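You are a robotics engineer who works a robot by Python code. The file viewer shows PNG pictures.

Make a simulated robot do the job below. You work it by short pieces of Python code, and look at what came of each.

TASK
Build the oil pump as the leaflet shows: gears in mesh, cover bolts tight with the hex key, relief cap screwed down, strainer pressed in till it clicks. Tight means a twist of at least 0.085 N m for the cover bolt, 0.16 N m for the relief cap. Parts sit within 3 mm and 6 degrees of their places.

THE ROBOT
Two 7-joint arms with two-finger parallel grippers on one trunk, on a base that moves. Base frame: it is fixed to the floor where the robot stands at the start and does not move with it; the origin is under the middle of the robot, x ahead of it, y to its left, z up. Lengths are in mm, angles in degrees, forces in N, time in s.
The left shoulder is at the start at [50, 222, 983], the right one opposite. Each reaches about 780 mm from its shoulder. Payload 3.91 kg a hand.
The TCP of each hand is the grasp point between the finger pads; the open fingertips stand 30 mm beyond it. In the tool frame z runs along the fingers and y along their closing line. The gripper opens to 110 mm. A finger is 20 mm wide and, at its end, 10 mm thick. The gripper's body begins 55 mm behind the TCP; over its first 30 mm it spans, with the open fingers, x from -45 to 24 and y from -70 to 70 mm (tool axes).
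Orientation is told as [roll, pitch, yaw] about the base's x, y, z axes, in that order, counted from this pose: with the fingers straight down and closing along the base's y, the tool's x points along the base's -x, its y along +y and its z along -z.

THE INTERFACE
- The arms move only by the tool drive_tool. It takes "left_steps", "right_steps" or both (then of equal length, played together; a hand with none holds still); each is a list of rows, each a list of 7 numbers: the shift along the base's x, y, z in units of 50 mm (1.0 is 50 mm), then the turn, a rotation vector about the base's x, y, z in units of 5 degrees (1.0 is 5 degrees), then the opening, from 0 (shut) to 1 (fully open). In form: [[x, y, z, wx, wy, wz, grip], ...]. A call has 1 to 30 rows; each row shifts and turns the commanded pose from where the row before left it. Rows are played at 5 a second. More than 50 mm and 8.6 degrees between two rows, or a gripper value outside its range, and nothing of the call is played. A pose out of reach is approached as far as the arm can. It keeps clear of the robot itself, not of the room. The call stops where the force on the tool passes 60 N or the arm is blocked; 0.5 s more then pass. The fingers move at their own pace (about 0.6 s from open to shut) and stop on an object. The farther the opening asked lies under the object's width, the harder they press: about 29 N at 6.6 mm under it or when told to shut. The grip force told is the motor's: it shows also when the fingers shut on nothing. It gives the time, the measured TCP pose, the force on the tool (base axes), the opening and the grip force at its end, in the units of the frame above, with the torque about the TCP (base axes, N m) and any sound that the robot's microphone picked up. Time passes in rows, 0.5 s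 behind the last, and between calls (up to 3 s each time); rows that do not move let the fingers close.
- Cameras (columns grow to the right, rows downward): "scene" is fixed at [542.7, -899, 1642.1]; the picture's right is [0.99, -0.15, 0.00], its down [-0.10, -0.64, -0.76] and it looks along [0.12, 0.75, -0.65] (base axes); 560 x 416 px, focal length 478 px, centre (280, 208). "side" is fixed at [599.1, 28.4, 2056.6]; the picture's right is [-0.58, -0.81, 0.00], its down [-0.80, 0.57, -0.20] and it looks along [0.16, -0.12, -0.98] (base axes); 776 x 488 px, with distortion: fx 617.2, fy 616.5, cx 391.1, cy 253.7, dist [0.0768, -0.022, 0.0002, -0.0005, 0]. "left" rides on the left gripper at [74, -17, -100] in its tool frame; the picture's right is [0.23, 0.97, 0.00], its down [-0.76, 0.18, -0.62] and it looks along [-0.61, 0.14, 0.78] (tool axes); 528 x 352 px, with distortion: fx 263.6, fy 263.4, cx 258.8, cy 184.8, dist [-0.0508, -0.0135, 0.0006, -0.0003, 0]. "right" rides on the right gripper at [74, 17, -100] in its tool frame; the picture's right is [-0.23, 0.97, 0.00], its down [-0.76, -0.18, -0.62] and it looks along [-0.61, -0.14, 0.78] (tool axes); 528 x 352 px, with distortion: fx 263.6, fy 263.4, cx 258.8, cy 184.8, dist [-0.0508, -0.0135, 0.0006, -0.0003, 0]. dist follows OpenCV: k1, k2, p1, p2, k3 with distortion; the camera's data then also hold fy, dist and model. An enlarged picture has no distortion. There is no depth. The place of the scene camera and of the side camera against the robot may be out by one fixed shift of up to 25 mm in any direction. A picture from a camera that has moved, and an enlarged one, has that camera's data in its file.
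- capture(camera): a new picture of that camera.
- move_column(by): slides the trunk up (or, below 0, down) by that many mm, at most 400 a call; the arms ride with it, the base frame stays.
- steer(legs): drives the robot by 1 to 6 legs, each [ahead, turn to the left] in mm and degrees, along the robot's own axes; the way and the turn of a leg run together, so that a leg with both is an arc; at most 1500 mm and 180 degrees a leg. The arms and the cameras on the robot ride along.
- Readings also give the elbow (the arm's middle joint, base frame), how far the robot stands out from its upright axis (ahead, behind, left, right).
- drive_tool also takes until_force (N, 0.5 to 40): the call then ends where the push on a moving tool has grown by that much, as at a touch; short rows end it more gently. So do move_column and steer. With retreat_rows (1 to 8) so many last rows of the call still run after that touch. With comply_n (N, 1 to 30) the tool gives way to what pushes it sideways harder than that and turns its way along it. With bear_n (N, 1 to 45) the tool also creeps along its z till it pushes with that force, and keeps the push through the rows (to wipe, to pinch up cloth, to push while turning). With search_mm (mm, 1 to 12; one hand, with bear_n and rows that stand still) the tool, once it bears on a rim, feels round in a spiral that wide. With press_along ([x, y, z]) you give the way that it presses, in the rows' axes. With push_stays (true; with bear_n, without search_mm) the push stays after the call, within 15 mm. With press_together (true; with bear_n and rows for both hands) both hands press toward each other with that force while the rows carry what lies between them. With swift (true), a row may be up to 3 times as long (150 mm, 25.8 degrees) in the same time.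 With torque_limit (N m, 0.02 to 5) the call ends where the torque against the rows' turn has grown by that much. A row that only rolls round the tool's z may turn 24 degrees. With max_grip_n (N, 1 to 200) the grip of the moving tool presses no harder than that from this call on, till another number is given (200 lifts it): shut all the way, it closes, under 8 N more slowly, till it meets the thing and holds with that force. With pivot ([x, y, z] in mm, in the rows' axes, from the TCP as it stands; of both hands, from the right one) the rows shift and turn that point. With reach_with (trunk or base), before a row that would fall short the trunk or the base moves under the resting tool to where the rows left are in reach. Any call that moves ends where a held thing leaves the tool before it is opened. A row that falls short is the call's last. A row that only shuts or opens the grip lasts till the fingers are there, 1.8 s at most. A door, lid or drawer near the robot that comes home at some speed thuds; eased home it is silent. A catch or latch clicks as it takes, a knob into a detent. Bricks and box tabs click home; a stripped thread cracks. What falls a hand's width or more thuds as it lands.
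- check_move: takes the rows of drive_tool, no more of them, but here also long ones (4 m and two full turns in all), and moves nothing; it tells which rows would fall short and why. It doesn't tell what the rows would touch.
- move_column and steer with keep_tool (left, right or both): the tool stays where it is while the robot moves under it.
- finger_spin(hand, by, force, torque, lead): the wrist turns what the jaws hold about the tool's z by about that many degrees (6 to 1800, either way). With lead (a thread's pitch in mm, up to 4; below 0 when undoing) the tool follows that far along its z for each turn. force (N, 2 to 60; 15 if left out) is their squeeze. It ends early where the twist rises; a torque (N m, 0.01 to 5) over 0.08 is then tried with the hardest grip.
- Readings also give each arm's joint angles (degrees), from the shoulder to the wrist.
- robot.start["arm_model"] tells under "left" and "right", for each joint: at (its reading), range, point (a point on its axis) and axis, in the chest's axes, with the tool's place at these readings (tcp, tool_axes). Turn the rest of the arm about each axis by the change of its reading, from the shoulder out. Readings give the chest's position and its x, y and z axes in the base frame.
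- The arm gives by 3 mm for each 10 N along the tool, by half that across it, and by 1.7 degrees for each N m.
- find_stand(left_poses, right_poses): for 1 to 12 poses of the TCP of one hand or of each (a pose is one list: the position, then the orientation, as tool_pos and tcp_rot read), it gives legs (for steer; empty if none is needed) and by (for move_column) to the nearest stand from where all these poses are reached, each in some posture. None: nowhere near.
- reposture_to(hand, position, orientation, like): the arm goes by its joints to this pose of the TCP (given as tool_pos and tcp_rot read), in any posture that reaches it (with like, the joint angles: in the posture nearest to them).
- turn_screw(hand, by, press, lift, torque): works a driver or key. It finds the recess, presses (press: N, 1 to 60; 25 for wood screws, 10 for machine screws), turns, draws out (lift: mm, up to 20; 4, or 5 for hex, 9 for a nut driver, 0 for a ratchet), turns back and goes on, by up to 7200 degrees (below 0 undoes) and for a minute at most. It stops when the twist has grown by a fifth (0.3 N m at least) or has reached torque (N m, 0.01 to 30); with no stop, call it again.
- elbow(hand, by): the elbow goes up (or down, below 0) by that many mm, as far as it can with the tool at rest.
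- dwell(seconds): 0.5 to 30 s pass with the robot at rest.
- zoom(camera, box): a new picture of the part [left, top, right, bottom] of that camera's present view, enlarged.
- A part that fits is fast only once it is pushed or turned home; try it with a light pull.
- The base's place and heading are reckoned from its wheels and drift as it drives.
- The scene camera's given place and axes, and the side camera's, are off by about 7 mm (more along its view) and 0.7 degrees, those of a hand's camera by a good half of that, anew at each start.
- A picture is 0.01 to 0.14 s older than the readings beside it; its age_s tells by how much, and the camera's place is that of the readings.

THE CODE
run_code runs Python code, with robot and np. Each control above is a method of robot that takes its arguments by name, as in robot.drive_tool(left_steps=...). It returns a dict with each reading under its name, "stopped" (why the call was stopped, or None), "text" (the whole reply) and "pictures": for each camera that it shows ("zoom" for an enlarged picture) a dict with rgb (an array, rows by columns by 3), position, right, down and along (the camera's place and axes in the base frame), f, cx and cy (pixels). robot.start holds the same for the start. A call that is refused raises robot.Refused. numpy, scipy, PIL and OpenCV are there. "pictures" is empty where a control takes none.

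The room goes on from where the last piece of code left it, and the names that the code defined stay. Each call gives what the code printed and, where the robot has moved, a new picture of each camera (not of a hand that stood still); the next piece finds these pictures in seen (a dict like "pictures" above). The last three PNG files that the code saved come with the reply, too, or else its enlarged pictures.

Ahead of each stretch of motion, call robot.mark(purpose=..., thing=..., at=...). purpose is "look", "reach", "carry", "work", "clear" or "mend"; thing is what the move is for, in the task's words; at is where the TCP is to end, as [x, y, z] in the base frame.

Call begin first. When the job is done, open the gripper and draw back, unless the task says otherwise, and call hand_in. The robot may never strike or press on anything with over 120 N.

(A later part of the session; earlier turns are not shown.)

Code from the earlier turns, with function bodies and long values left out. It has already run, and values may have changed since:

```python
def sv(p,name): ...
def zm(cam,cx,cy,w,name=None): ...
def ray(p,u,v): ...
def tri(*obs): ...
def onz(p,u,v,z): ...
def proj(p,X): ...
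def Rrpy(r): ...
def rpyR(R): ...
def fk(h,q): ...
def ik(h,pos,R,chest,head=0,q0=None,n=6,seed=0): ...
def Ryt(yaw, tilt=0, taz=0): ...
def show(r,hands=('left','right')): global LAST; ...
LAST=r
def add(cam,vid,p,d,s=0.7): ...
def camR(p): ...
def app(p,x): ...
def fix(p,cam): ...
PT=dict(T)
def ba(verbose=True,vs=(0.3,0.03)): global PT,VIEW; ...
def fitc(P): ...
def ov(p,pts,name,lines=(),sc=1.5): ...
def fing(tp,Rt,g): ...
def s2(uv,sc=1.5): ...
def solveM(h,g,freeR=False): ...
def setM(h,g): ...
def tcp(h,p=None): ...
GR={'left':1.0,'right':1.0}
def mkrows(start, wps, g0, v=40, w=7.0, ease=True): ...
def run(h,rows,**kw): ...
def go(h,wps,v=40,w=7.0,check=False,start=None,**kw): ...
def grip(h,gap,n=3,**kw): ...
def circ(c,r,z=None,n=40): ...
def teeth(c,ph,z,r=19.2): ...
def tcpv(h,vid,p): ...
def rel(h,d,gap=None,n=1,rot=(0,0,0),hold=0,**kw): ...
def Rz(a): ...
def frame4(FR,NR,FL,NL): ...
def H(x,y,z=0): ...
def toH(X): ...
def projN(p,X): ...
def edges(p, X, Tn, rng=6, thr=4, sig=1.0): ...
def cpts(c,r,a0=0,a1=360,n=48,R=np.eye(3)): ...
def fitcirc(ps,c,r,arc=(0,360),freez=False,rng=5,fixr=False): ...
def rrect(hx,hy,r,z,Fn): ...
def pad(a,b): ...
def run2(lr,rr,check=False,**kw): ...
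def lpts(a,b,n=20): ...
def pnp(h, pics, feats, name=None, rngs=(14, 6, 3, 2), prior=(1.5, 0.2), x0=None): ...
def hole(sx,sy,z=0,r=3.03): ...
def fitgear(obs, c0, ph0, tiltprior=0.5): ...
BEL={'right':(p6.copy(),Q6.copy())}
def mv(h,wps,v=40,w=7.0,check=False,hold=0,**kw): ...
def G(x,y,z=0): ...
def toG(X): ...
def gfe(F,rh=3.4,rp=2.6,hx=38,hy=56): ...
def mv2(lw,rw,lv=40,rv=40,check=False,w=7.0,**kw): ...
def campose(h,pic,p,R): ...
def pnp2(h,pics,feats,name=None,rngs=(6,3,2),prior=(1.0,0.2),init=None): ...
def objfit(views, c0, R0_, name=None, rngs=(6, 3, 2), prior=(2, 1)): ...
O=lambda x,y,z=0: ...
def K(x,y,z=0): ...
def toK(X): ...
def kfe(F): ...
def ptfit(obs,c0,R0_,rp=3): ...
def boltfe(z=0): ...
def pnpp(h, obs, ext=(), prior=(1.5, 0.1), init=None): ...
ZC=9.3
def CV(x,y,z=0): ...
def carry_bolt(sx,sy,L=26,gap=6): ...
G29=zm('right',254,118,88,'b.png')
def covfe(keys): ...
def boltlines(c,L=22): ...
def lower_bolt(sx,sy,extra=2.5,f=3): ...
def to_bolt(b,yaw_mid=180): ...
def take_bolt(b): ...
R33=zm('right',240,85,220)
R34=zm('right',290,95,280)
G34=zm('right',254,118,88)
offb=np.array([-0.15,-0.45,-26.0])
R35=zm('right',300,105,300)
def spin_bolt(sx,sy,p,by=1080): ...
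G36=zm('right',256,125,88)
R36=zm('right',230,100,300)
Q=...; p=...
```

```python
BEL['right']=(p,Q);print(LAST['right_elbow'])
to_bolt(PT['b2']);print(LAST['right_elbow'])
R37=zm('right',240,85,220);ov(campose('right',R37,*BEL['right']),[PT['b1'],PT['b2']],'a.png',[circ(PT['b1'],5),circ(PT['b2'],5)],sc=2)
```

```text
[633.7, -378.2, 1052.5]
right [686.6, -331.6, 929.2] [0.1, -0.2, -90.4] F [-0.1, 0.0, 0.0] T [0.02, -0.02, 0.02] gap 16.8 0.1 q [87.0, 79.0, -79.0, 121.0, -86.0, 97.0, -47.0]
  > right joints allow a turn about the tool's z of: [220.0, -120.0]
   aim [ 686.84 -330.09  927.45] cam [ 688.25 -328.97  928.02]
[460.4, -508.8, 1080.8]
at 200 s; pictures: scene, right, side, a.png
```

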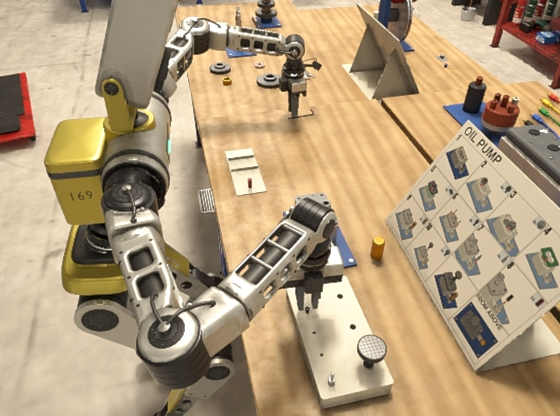

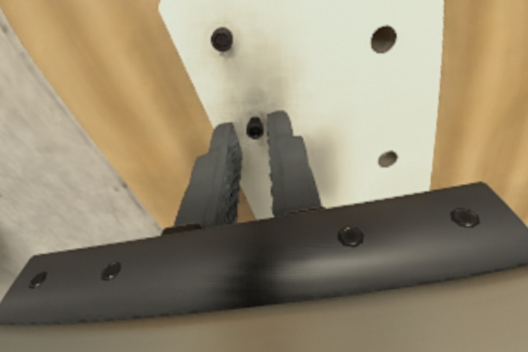

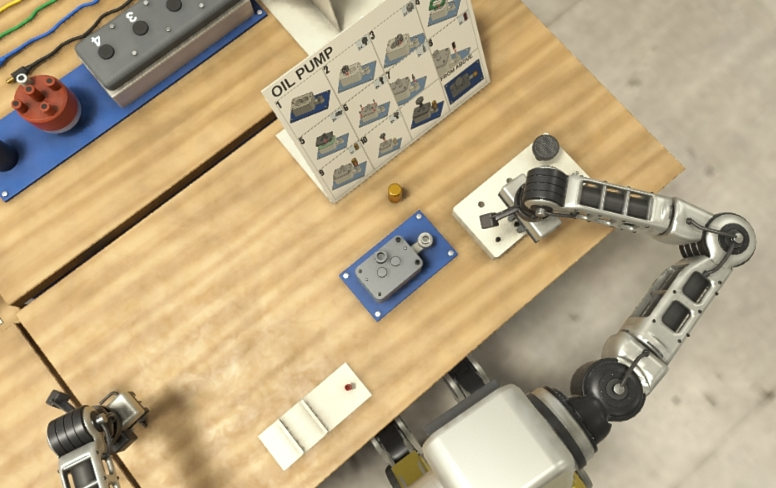

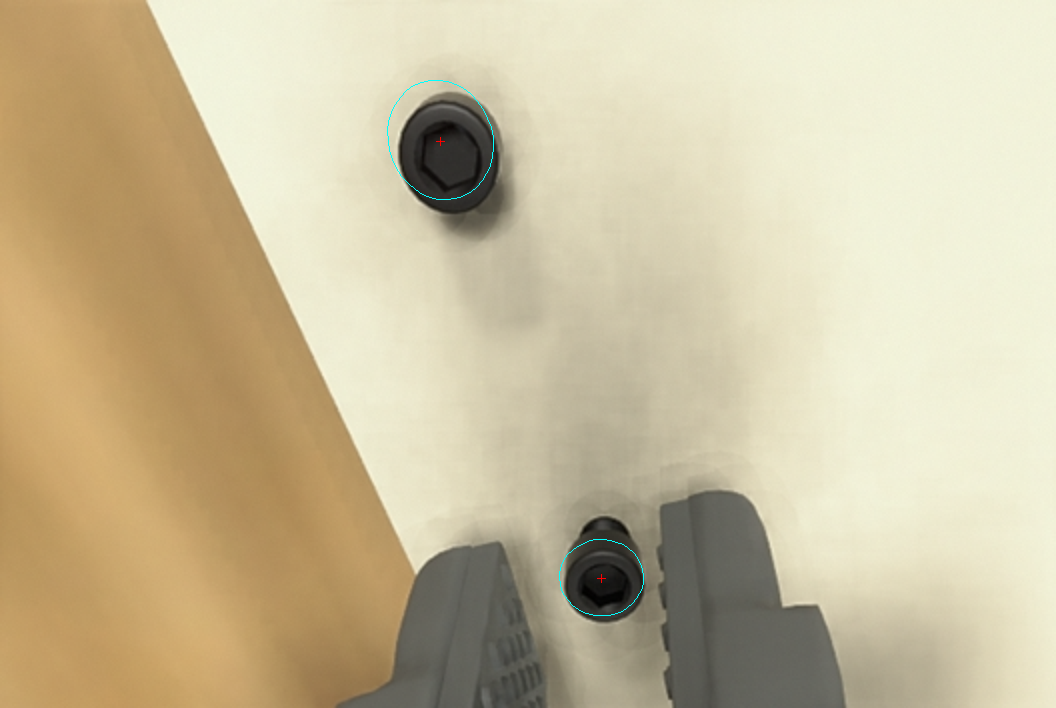

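```python
BEL['right']=pnpp('right',[(R37,PT['b1'],s2((450,157),2)),(R37,PT['b2'],s2((604,586),2))],prior=(1.5,.1))
take_bolt(PT['b2'])
R38=zm('right',240,85,220);ov(campose('right',R38,*BEL['right']),[PT['b1'],PT['b2']],'c.png',[circ(PT['b1'],5),circ(PT['b2'],5)],sc=2)
offb=np.array([-0.1,-0.2,-26.0])
def carry_bolt(sx,sy,L=22,gap=6):
    p=BEL['right'][0];tg=H(28*sx,46*sy,ZC+gap+L)-offb
    robot.mark(purpose='carry',thing='cover bolt',at=list(tg))
    u=(tg-p)*[1,1,0];u/=np.linalg.norm(u)
    a=p+u*45;a[2]=985;b=tg-u*25;b[2]=993
    return mv('right',[(p+[0,0,22],None,None),(a,None,None),(b,None,None),(tg+[0,0,8],None,None),(tg,None,None)],v=[14,32,45,22,10])
carry_bolt(1,1)
R39=zm('right',220,120,260);G39=zm('right',254,118,88)
p,Q=pnp2('right',R39,covfe(['NL','pL','eL','eN'])+[cpts(CV(28,46),3.65,20,160,10),cpts(CV(28,46),10,20,90,8)],'a.png',rngs=(10,5,3,2),prior=(1.5,.15))
ov(campose('right',G39,p,Q),[],'b.png',boltlines(p+offb,20.3)+[circ(CV(28,46),3.65)],sc=2);print(toH(p+offb))
```

```text
pnpp [-0.15  1.51  0.84  0.01  0.    0.03] res [-0.8 -0.1  0.9  0. ]
right [688.1, -333.7, 918.7] [0.1, -0.2, -90.4] F [0.3, -0.3, -0.5] T [-0.03, -0.05, 0.03] gap 8.8 29.1 q [86.0, 79.0, -80.0, 121.0, -88.0, 96.0, -48.0]
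  > right joints allow a turn about the tool's z of: [220.0, -120.0]
right [780.4, -30.2, 972.6] [0.1, -0.2, -90.4] F [0.4, -0.1, 0.3] T [0.0, 0.0, 0.0] gap 8.8 28.6 q [96.0, 18.0, -82.0, 88.0, -85.0, 100.0, -18.0]
  > right joints allow a turn about the tool's z of: [190.0, -150.0]
   aim [781.56 -27.27 973.66] cam [780.92 -28.26 973.62]
pnp [-0.63 -0.9  -0.07 -0.   -0.01 -0.03] med 0.06 inl 75 / 100 tcp [780.93 -28.17 973.59] [  0.01  -0.   -90.03]
[27.3  45.15 37.23]
at 205 s; pictures: scene, right, side, c.png, a.png, b.png
```

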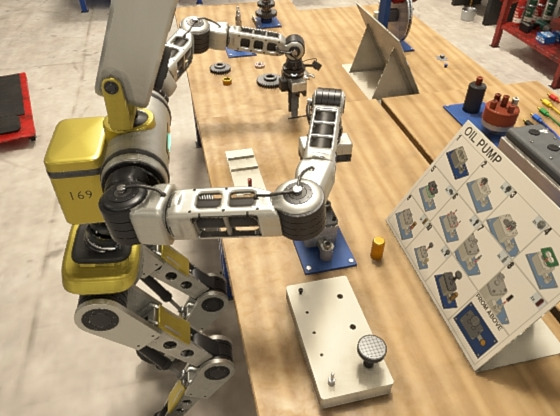

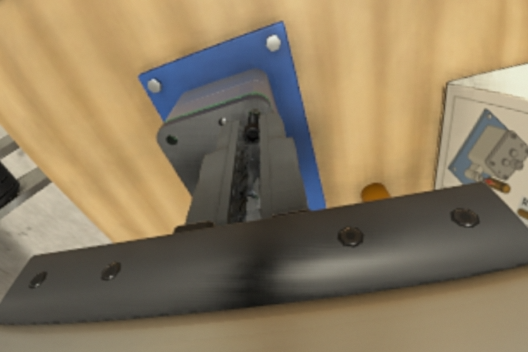

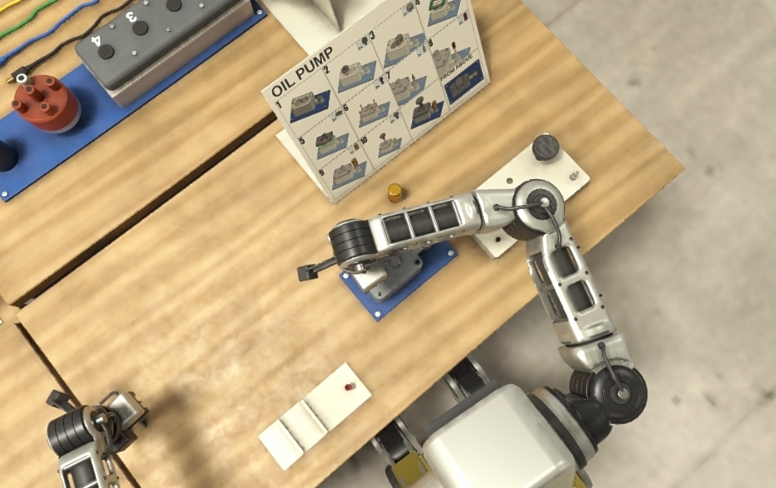

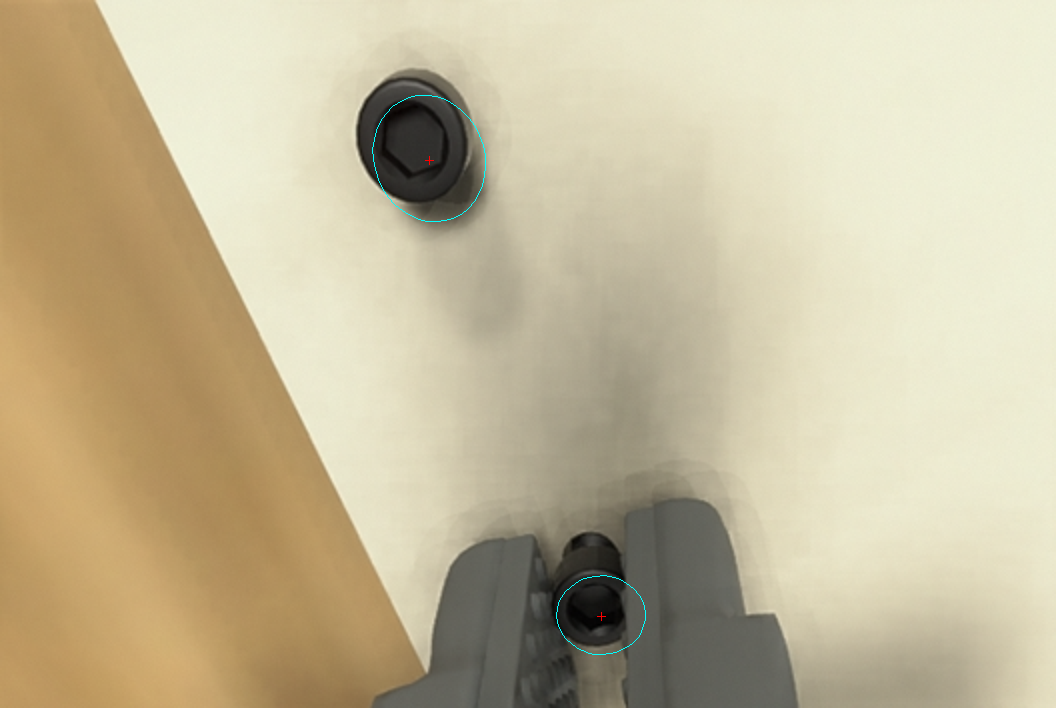

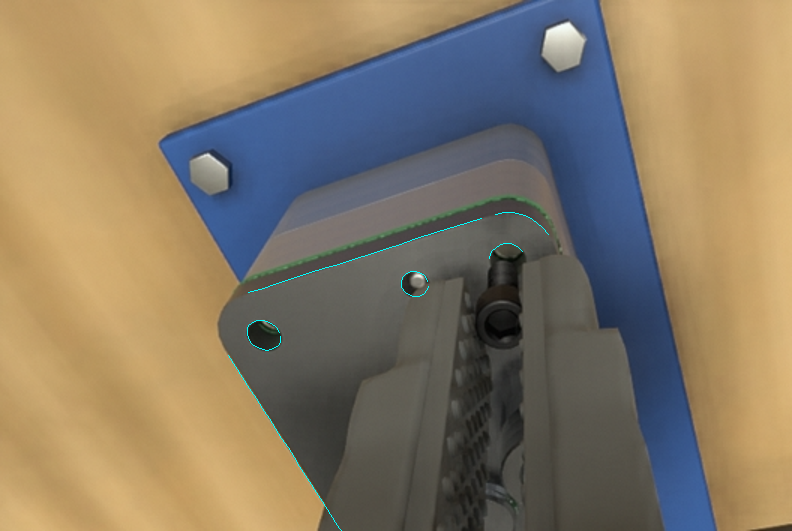

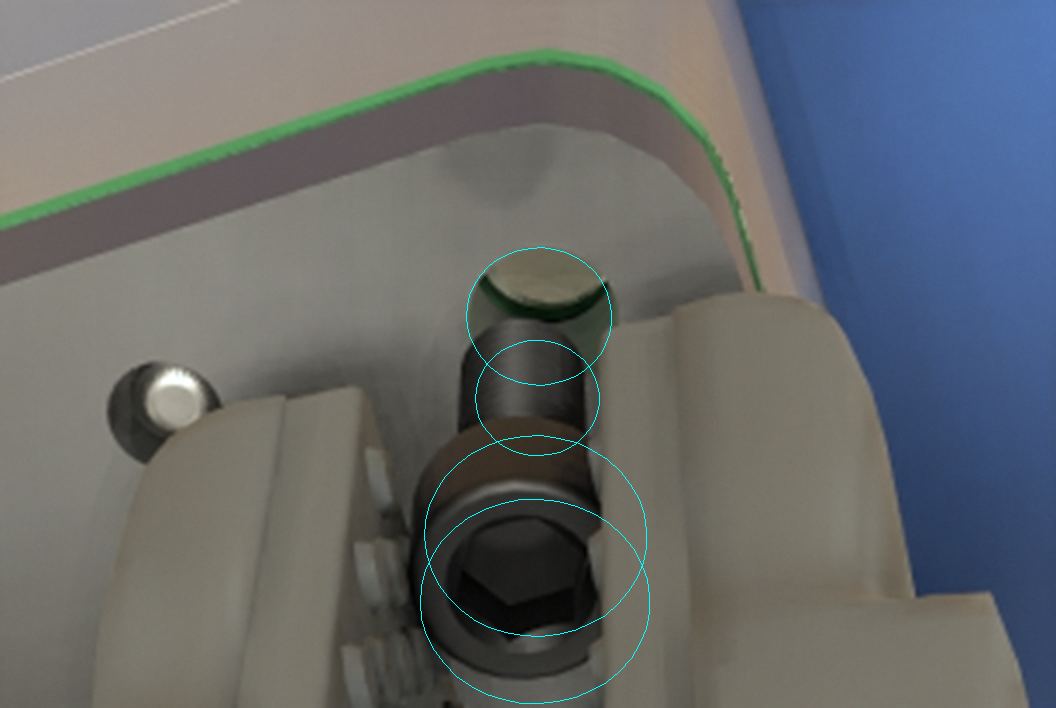

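```python
pp,QQ=pnpp('right',[(R38,PT['b1'],s2((413,140),2)),(R38,PT['b2'],s2((595,608),2))],prior=(1.5,.1),init=(PT['b2']+[0,0,26],Ryt(-90)));print(PT['b2']-pp)
def head_in_hand(G,uv,dz):
    p,Q=BEL['right'];X=onz(campose('right',G,p,Q),*uv,p[2]-dz);return X-p
BEL['right']=(p,Q)
for dz in(25,25.5,26): print(head_in_hand(G39,s2((524,578),2),dz))
print('ref1',head_in_hand(G29,s2((538,612),2),26),'ref2',head_in_hand(G34,s2((532,603),2),26))
```

```text
pnpp [ 0.46 -1.98 -1.43 -0.01 -0.   -0.04] res [ 0.9  0.1 -1.1 -0. ]
[ -0.46   1.98 -24.57]
[ -0.13   1.65 -25.  ]
[ -0.2    1.39 -25.5 ]
[ -0.27   1.13 -26.  ]
ref1 [ -0.07  -0.62 -26.  ] ref2 [ -0.22  -0.13 -26.  ]
at 205 s; pictures: none, as the robot has not moved
```

```python
offb=np.array([-0.15,1.5,-25.0])
r=lower_bolt(1,1,extra=2.8)
R40=zm('right',215,130,280)
p,Q=pnp2('right',R40,covfe(['NL','eL','eN'])+[cpts(CV(28,46),10,50,90,6)],'a.png',rngs=(8,4,2),prior=(1.5,.1));print('head',toH(p+offb),'tcp',toH(p))
```

```text
d [  0.54  -0.86 -16.23]
STOPPED stopped in row 6 (right hand): the force on the tool changed by as much as was asked; the commanded pose now lies on the row's line, as far along as the tool got
right [781.9, -31.8, 955.2] [0.2, -0.2, -90.4] F [0.0, 0.8, -0.2] T [-0.02, -0.07, 0.01] gap 8.8 29.0 q [94.0, 18.0, -83.0, 89.0, -87.0, 98.0, -18.0]
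  > right joints allow a turn about the tool's z of: [190.0, -150.0]
  > stopped in row 6 (right hand): the force on the tool changed by as much as was asked; the commanded pose now lies on the row's line, as far along as the tool got
pnp [ 0.54 -0.39 -1.05  0.   -0.01 -0.01] med 0.04 inl 56 / 72 tcp [782.   -29.43 955.31] [  0.01  -0.   -90.03]
head [28.36 45.51 19.95] tcp [28.39 44.01 44.95]
at 207 s; pictures: scene, right, side, a.png
```

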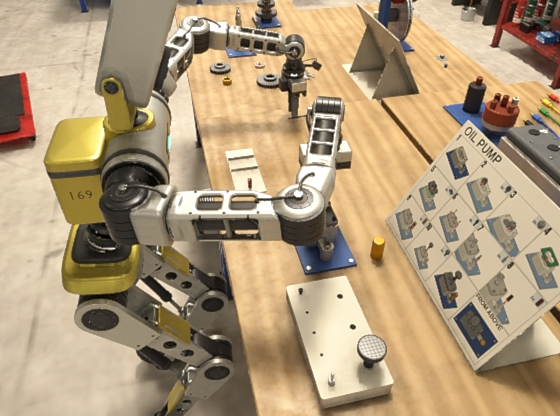

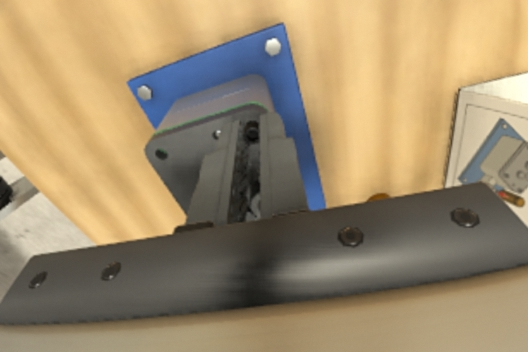

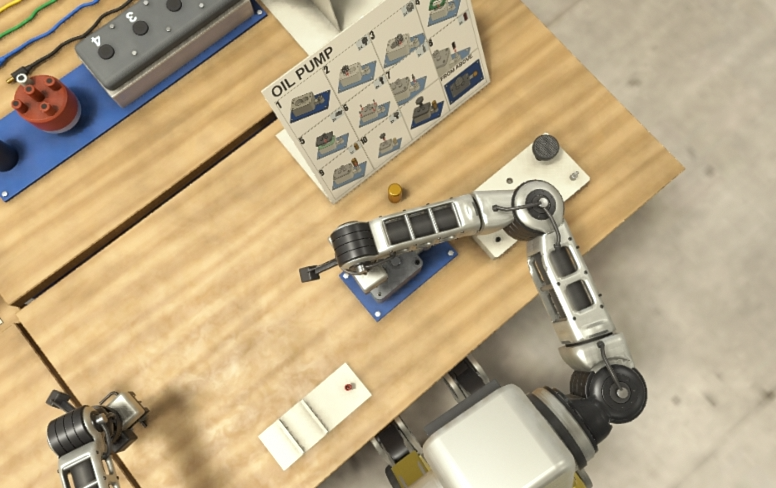

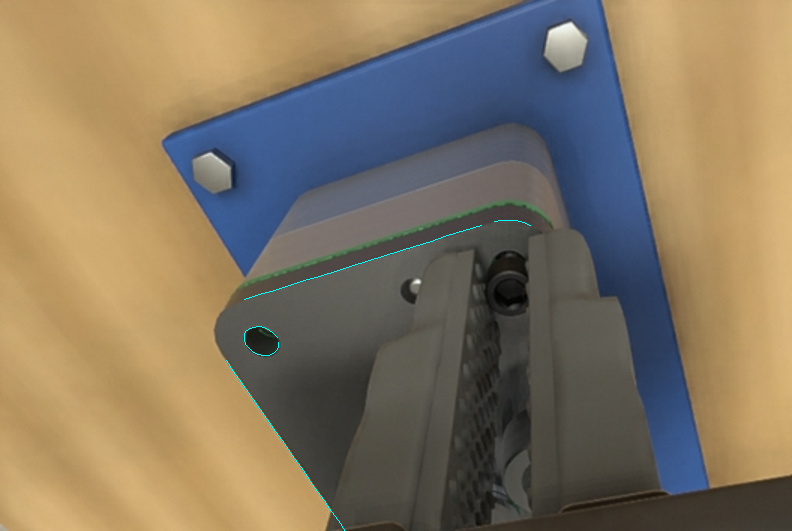

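```python
tg=H(28,45.8,46.2);d=tg-p;print(d)
robot.mark(purpose='work',thing='cover bolt',at=list(tg-[0,0,3]))
run('right',[[0,0,0,0,0,0,15/110],[*(d/50),0,0,0,15/110]])
r=spin_bolt(1,1,tg)
G41=zm('right',256,125,88);R41=zm('right',230,110,300)
ov(campose('right',R41,*BEL['right']),[H(28,46,17.1),CV(-28,46),CV(8,47)],'a.png',[rrect(38,56,10,0,CV)])
ov(campose('right',G41,*BEL['right']),[H(28,46,z) for z in(15.3,17.3,20.3)],'b.png',[circ(H(28,46,17.1),5),rrect(38,56,10,0,CV)],sc=2)
```

```text
[-0.53  1.76  1.25]
right [780.6, -29.8, 957.0] [0.2, -0.2, -90.4] F [-0.7, 0.3, -0.4] T [-0.02, 0.0, 0.01] gap 14.9 0.0 q [94.0, 18.0, -83.0, 89.0, -87.0, 98.0, -18.0]
  > right joints allow a turn about the tool's z of: [190.0, -150.0]
right [782.0, -30.0, 954.4] [0.6, 1.0, -91.1] F [0.1, 0.7, 0.5] T [0.0, 0.0, -0.04] gap 16.6 0.0 q [91.0, 18.0, -80.0, 90.0, -89.0, 99.0, -17.0]
  > fingers rolled: 1080.0
  > strokes: 8
at 269 s; pictures: scene, right, side, a.png, b.png
```

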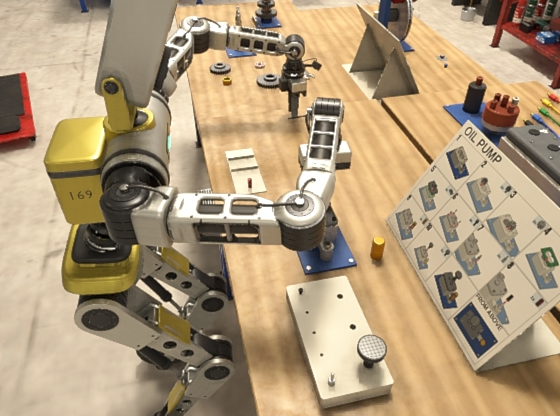

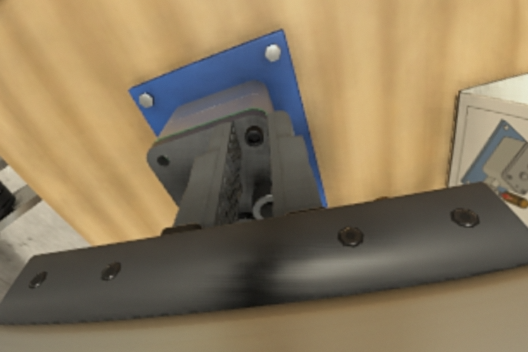

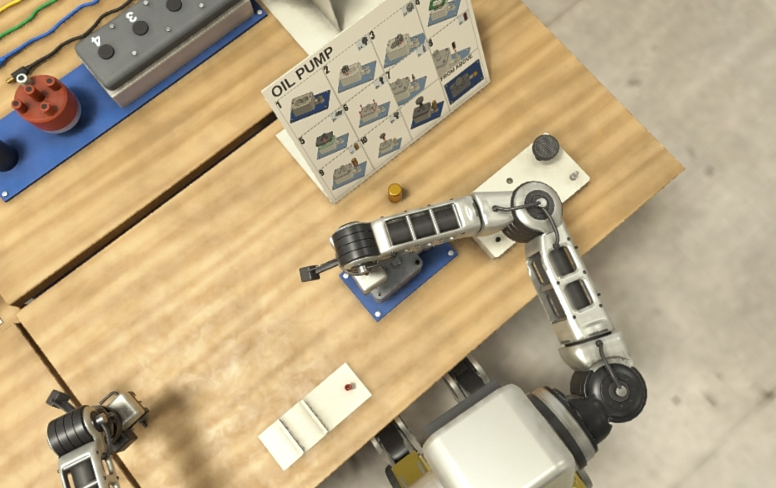

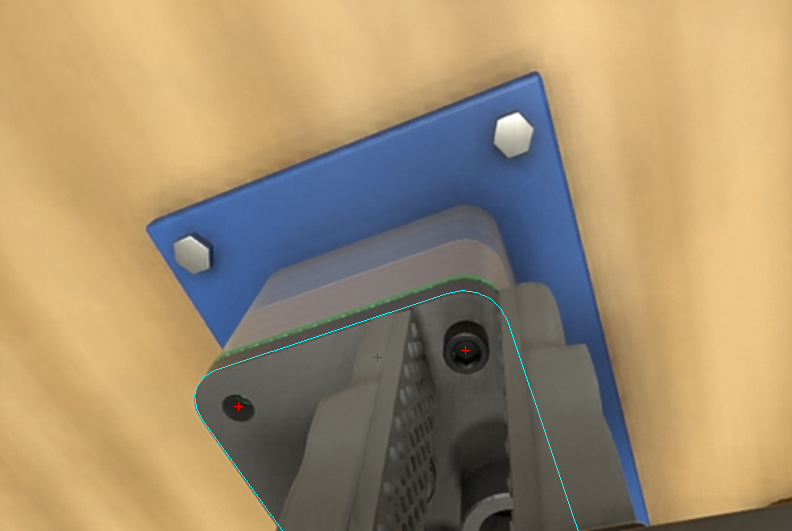

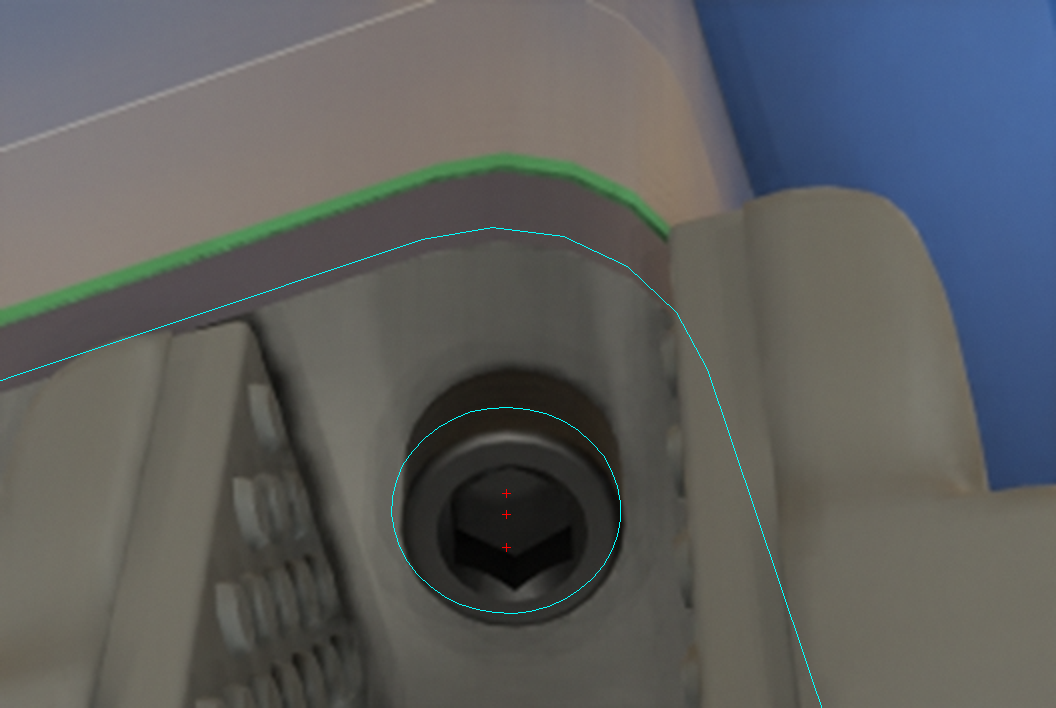

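```python
BEL['right']=(BEL['right'][0]+[-0.1,0.6,0],BEL['right'][1])
to_bolt(PT['b1'])
R42=zm('right',300,110,330);ov(campose('right',R42,*BEL['right']),[PT['b1'],PT['dgear']*[1,1,0]+[0,0,878.7]],'a.png',[circ(PT['b1'],5)],sc=2)
C42=zm('scene',300,288,60);ov(fix(C42,'scene'),[PT['b1']],'b.png',fing(*BEL['right'],17.8),sc=2)
G42=zm('right',256,125,88);ov(campose('right',G42,*BEL['right']),[PT['b1']],'c.png',[circ(PT['b1'],5)],sc=2)
```

```text
right [683.6, -284.4, 929.7] [0.0, -0.5, -90.2] F [0.9, 0.4, -0.8] T [-0.02, -0.02, -0.04] gap 16.6 0.1 q [86.0, 72.0, -78.0, 125.0, -86.0, 98.0, -37.0]
  > right joints allow a turn about the tool's z of: [210.0, -130.0]
   aim [ 682.88 -282.19  927.45] cam [ 684.95 -282.56  928.49]
at 272 s; pictures: scene, right, side, a.png, b.png, c.png
```

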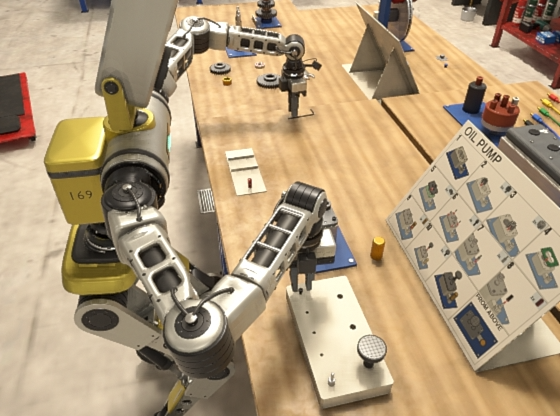

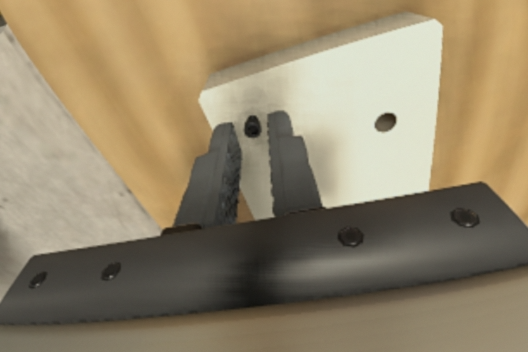

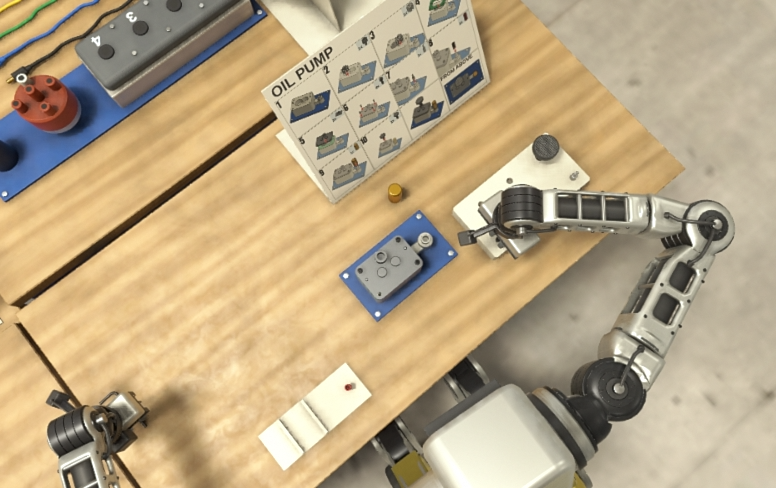

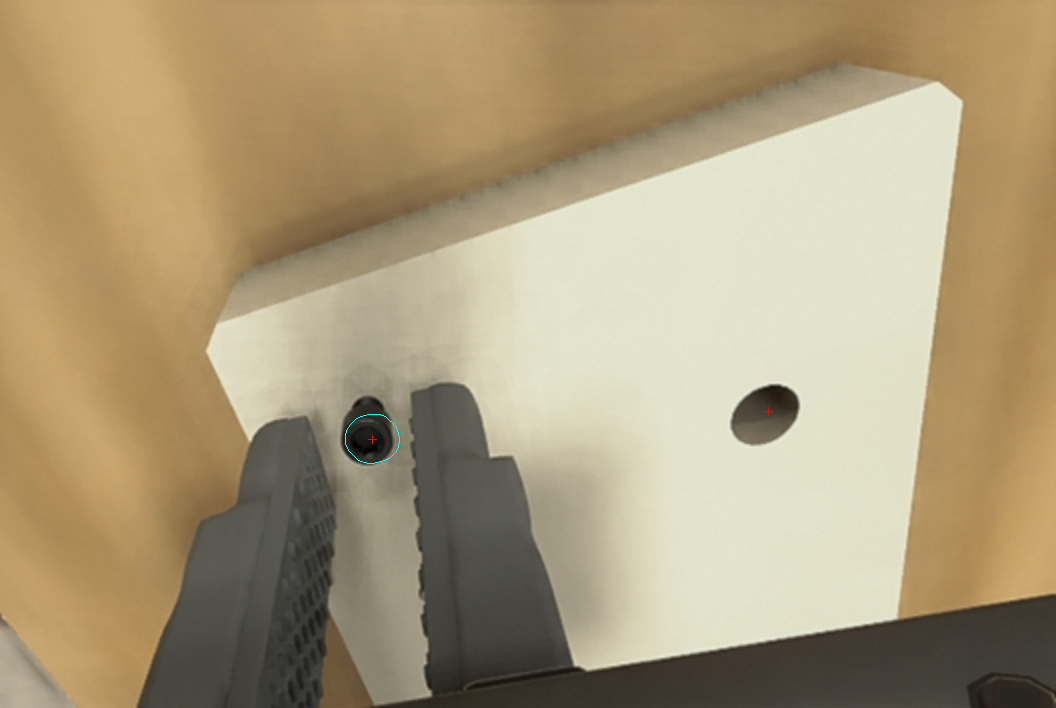

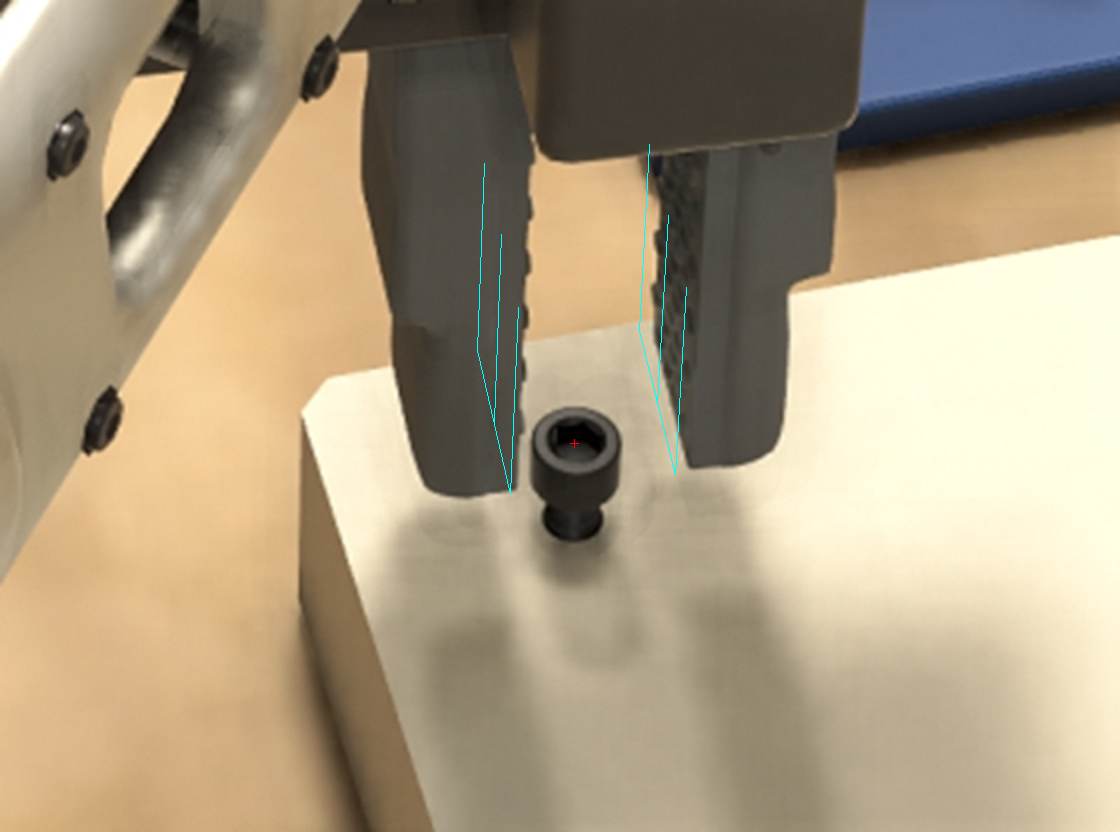

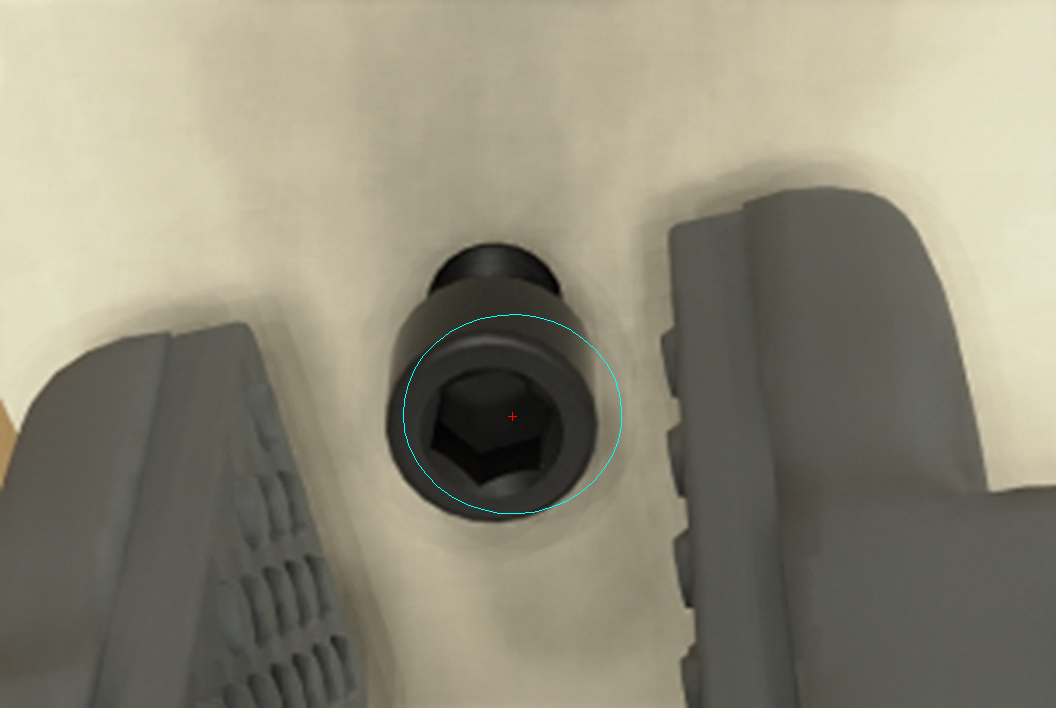

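```python
BEL['right']=pnpp('right',[(G42,PT['b1'],s2((493,427),2)),(R42,PT['dgear']*[1,1,0]+[0,0,878.7],s2((765,414),2))],[(fix(C42,'scene'),[-9.65,8.9,30],s2((690,467),2))],prior=(1.5,.1))
take_bolt(PT['b1'])
R43=zm('right',300,110,330);ov(campose('right',R43,*BEL['right']),[PT['b1'],PT['dgear']*[1,1,0]+[0,0,878.7]],'c.png',[circ(PT['b1'],5)],sc=2)
offb=np.array([-0.1,-0.2,-26.0])
carry_bolt(-1,1)
R44=zm('right',290,110,260);G44=zm('right',254,118,88)
p,Q=pnp2('right',R44,covfe(['pL','eL'])+[cpts(CV(-28,46),3.65,20,160,10),cpts(CV(28,46),10,0,90,10),cpts(CV(-28,46),10,90,150,8),lpts(CV(38,10),CV(38,44))],'a.png',rngs=(10,5,3,2),prior=(1.5,.15))
ov(campose('right',G44,p,Q),[],'b.png',boltlines(p+offb,20.3)+[circ(CV(-28,46),3.65)],sc=2);print(toH(p+offb))
```

```text
pnpp [1.11 0.35 0.13 0.   0.03 0.  ] res [-0.9  0.  -1.1  0.  -2.7  0.2]
right [682.1, -285.6, 917.6] [0.0, -0.4, -90.2] F [0.2, -0.3, 0.1] T [0.04, -0.04, -0.01] gap 8.8 28.2 q [85.0, 73.0, -79.0, 125.0, -88.0, 96.0, -37.0]
  > right joints allow a turn about the tool's z of: [210.0, -130.0]
right [723.4, -36.1, 975.2] [-0.1, -0.2, -90.3] F [0.3, -0.7, -0.1] T [0.0, -0.02, 0.0] gap 8.8 29.3 q [96.0, 22.0, -82.0, 103.0, -82.0, 99.0, -8.0]
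  > right joints allow a turn about the tool's z of: [180.0, -160.0]
   aim [725.73 -31.65 973.66] cam [725.19 -33.54 974.02]
pnp [-2.07 -2.12 -0.1   0.    0.02  0.03] med 0.24 inl 71 / 80 tcp [723.66 -33.77 973.56] [ -0.02   0.   -89.97]
[-30.23  44.05  37.2 ]
at 276 s; pictures: scene, right, side, c.png, a.png, b.png
```

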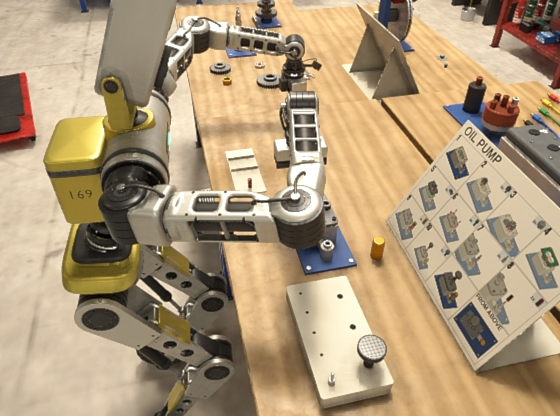

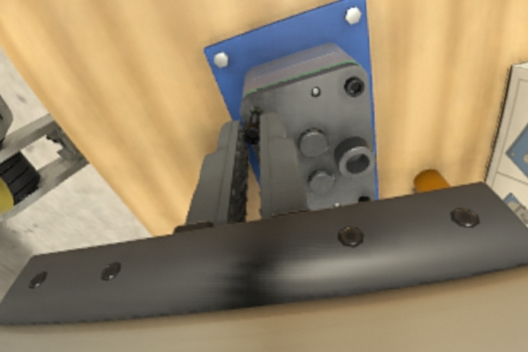

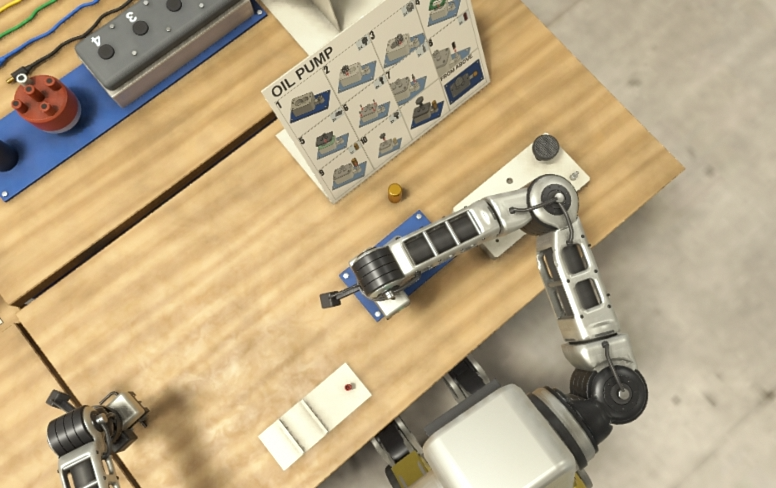

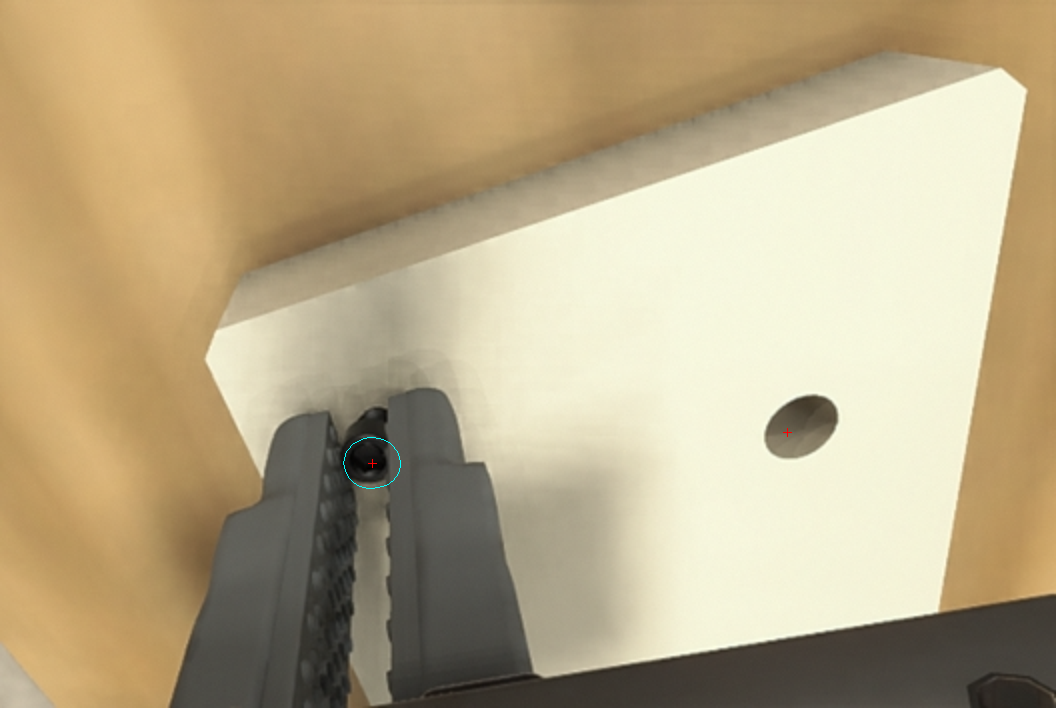

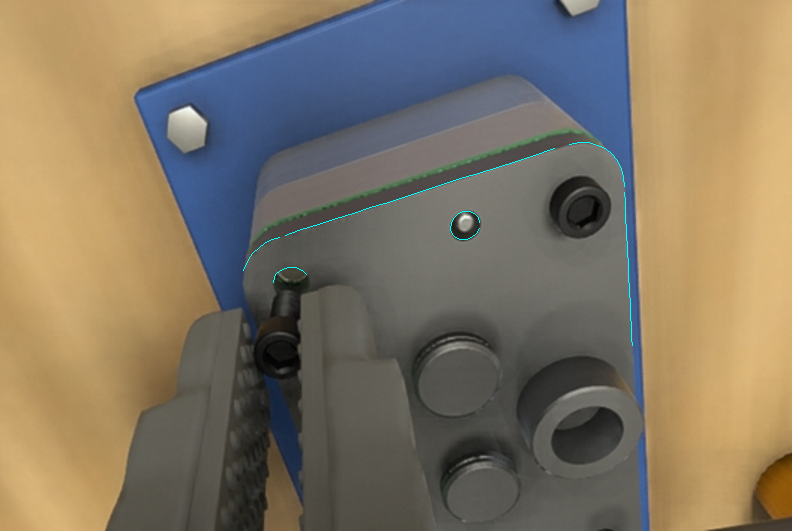

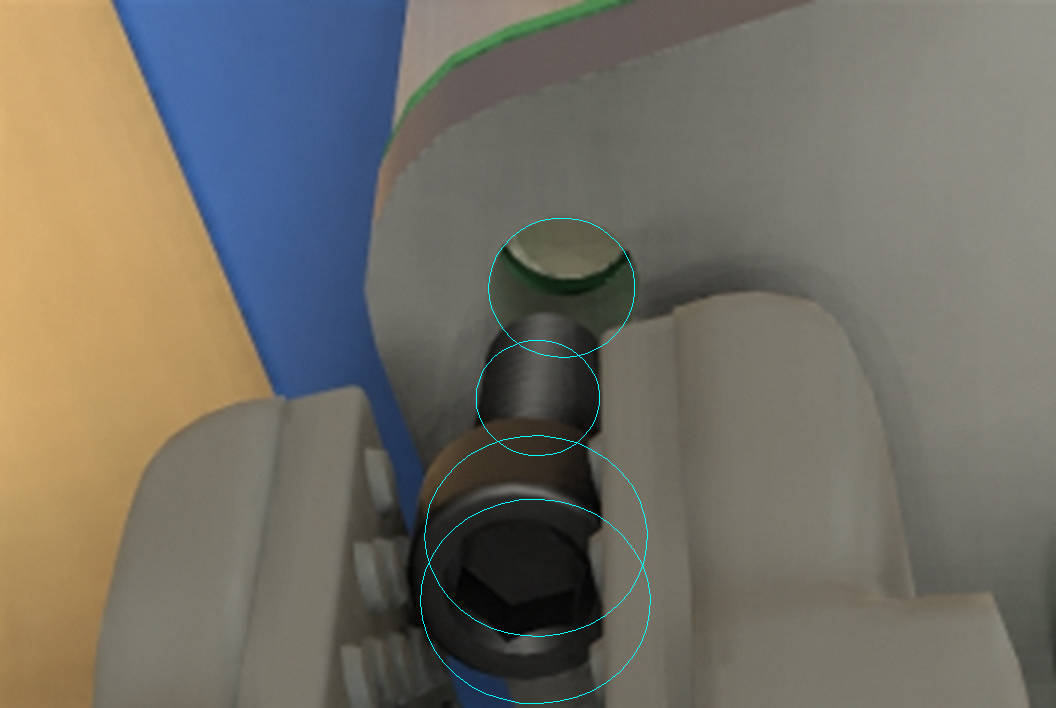

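```python
BEL['right']=(p,Q)
pp,QQ=pnpp('right',[(R43,PT['dgear']*[1,1,0]+[0,0,878.7],s2((801,426),2)),(R43,PT['b1']*[1,1,0]+[0,0,878.7],s2((375,423),2))],prior=(1.5,.1),init=(PT['b1']+[0,0,26],Ryt(-90)));dz=pp[2]-PT['b1'][2];print(dz)
hd=head_in_hand(G44,s2((521,579),2),dz);tp=head_in_hand(G44,s2((548,371),2),dz+20.3);print(hd,tp)
print('ref3 tip',head_in_hand(G39,s2((524,377),2),25+20.3))
offb=np.array([tp[0],tp[1],-dz])
r=lower_bolt(-1,1,extra=2.8)
R45=zm('right',300,115,280)
p,Q=pnp2('right',R45,covfe(['pL','eL'])+[cpts(CV(28,46),10,0,90,10),cpts(CV(-28,46),10,90,150,8),lpts(CV(38,10),CV(38,44))],'a.png',rngs=(8,4,2),prior=(1.5,.1));print('head',toH(p+hd),'tcp',toH(p))
```

```text
pnpp [-1.19 -1.88 -1.81 -0.    0.01 -0.02] res [-0.8  0.2  0.7 -0.1]
24.187591783892913
[ -0.16   2.06 -24.19] [  0.92   1.9  -44.49]
ref3 tip [ -0.36   1.5  -45.3 ]
d [  0.9   -0.04 -17.01]
STOPPED stopped in row 6 (right hand): the force on the tool changed by as much as was asked; the commanded pose now lies on the row's line, as far along as the tool got
right [725.6, -34.9, 956.3] [-0.2, -0.3, -90.2] F [-1.8, -0.7, 1.2] T [-0.02, 0.09, 0.01] gap 8.8 28.7 q [94.0, 22.0, -83.0, 103.0, -84.0, 98.0, -8.0]
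  > right joints allow a turn about the tool's z of: [180.0, -160.0]
  > stopped in row 6 (right hand): the force on the tool changed by as much as was asked; the commanded pose now lies on the row's line, as far along as the tool got
pnp [ 0.43  0.13 -0.51  0.    0.    0.51] med 0.12 inl 53 / 70 tcp [724.99 -33.69 955.04] [ -0.03   0.   -89.46]
head [-28.78  46.29  20.49] tcp [-28.78  44.22  44.67]
at 278 s; pictures: scene, right, side, a.png
```

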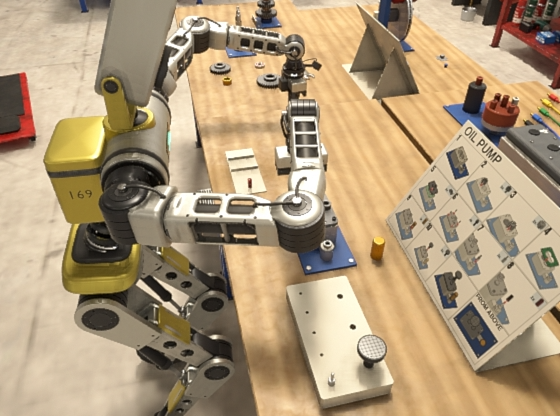

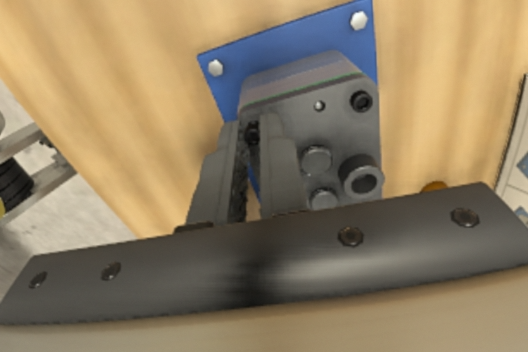

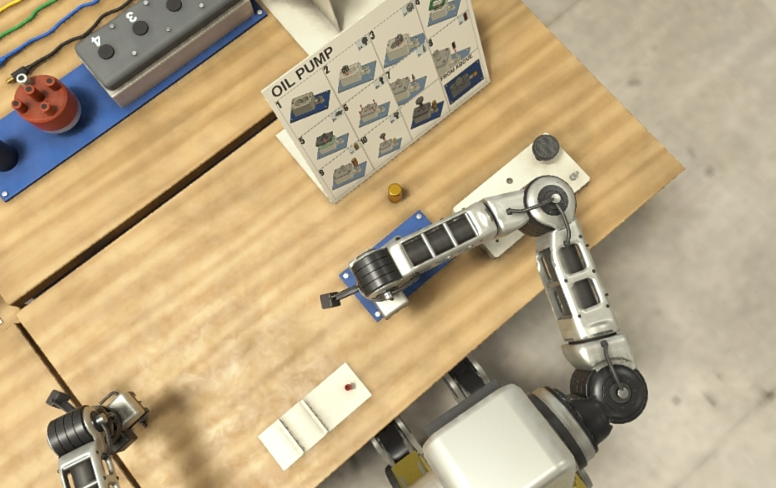

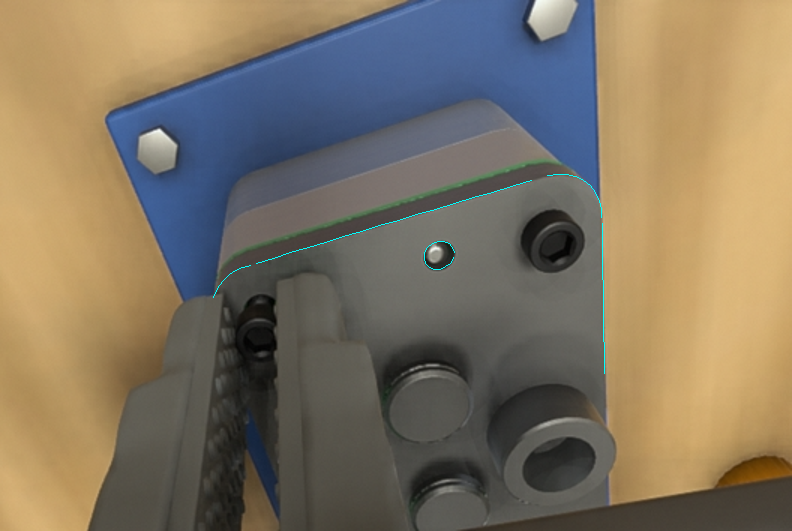

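```python
tg=H(-28,46,46.2);d=tg-p;print(d)
robot.mark(purpose='work',thing='cover bolt',at=list(tg-[0,0,3]))
run('right',[[0,0,0,0,0,0,15/110],[*(d/50),0,0,0,15/110]]);BEL['right']=(tg,Ryt(-90))
R46=zm('right',300,115,280);G46=zm('right',256,125,88)
p,Q=pnp2('right',R46,covfe(['pL','eL'])+[cpts(CV(28,46),10,0,90,10),cpts(CV(-28,46),10,90,150,8),lpts(CV(38,10),CV(38,44))],'a.png',rngs=(8,4,2),prior=(1.5,.1));print('tcp',toH(p))
ov(campose('right',G46,p,Q),[H(-28,46,20.3)],'b.png',[circ(H(-28,46,20.3),5),circ(CV(-28,46),3.65)],sc=2)
```

```text
[0.64 1.84 1.53]
right [729.0, -31.9, 957.5] [-0.1, -0.4, -90.2] F [0.4, 0.4, 0.2] T [0.0, -0.02, 0.0] gap 15.0 0.0 q [94.0, 21.0, -83.0, 102.0, -84.0, 98.0, -8.0]
  > right joints allow a turn about the tool's z of: [180.0, -160.0]
pnp [ 1.35 -0.17 -3.68 -0.    0.    0.02] med 0.19 inl 47 / 70 tcp [726.98 -32.02 952.89] [ -0.    -0.   -89.98]
tcp [-26.67  45.73  42.52]
at 279 s; pictures: scene, right, side, a.png, b.png
```

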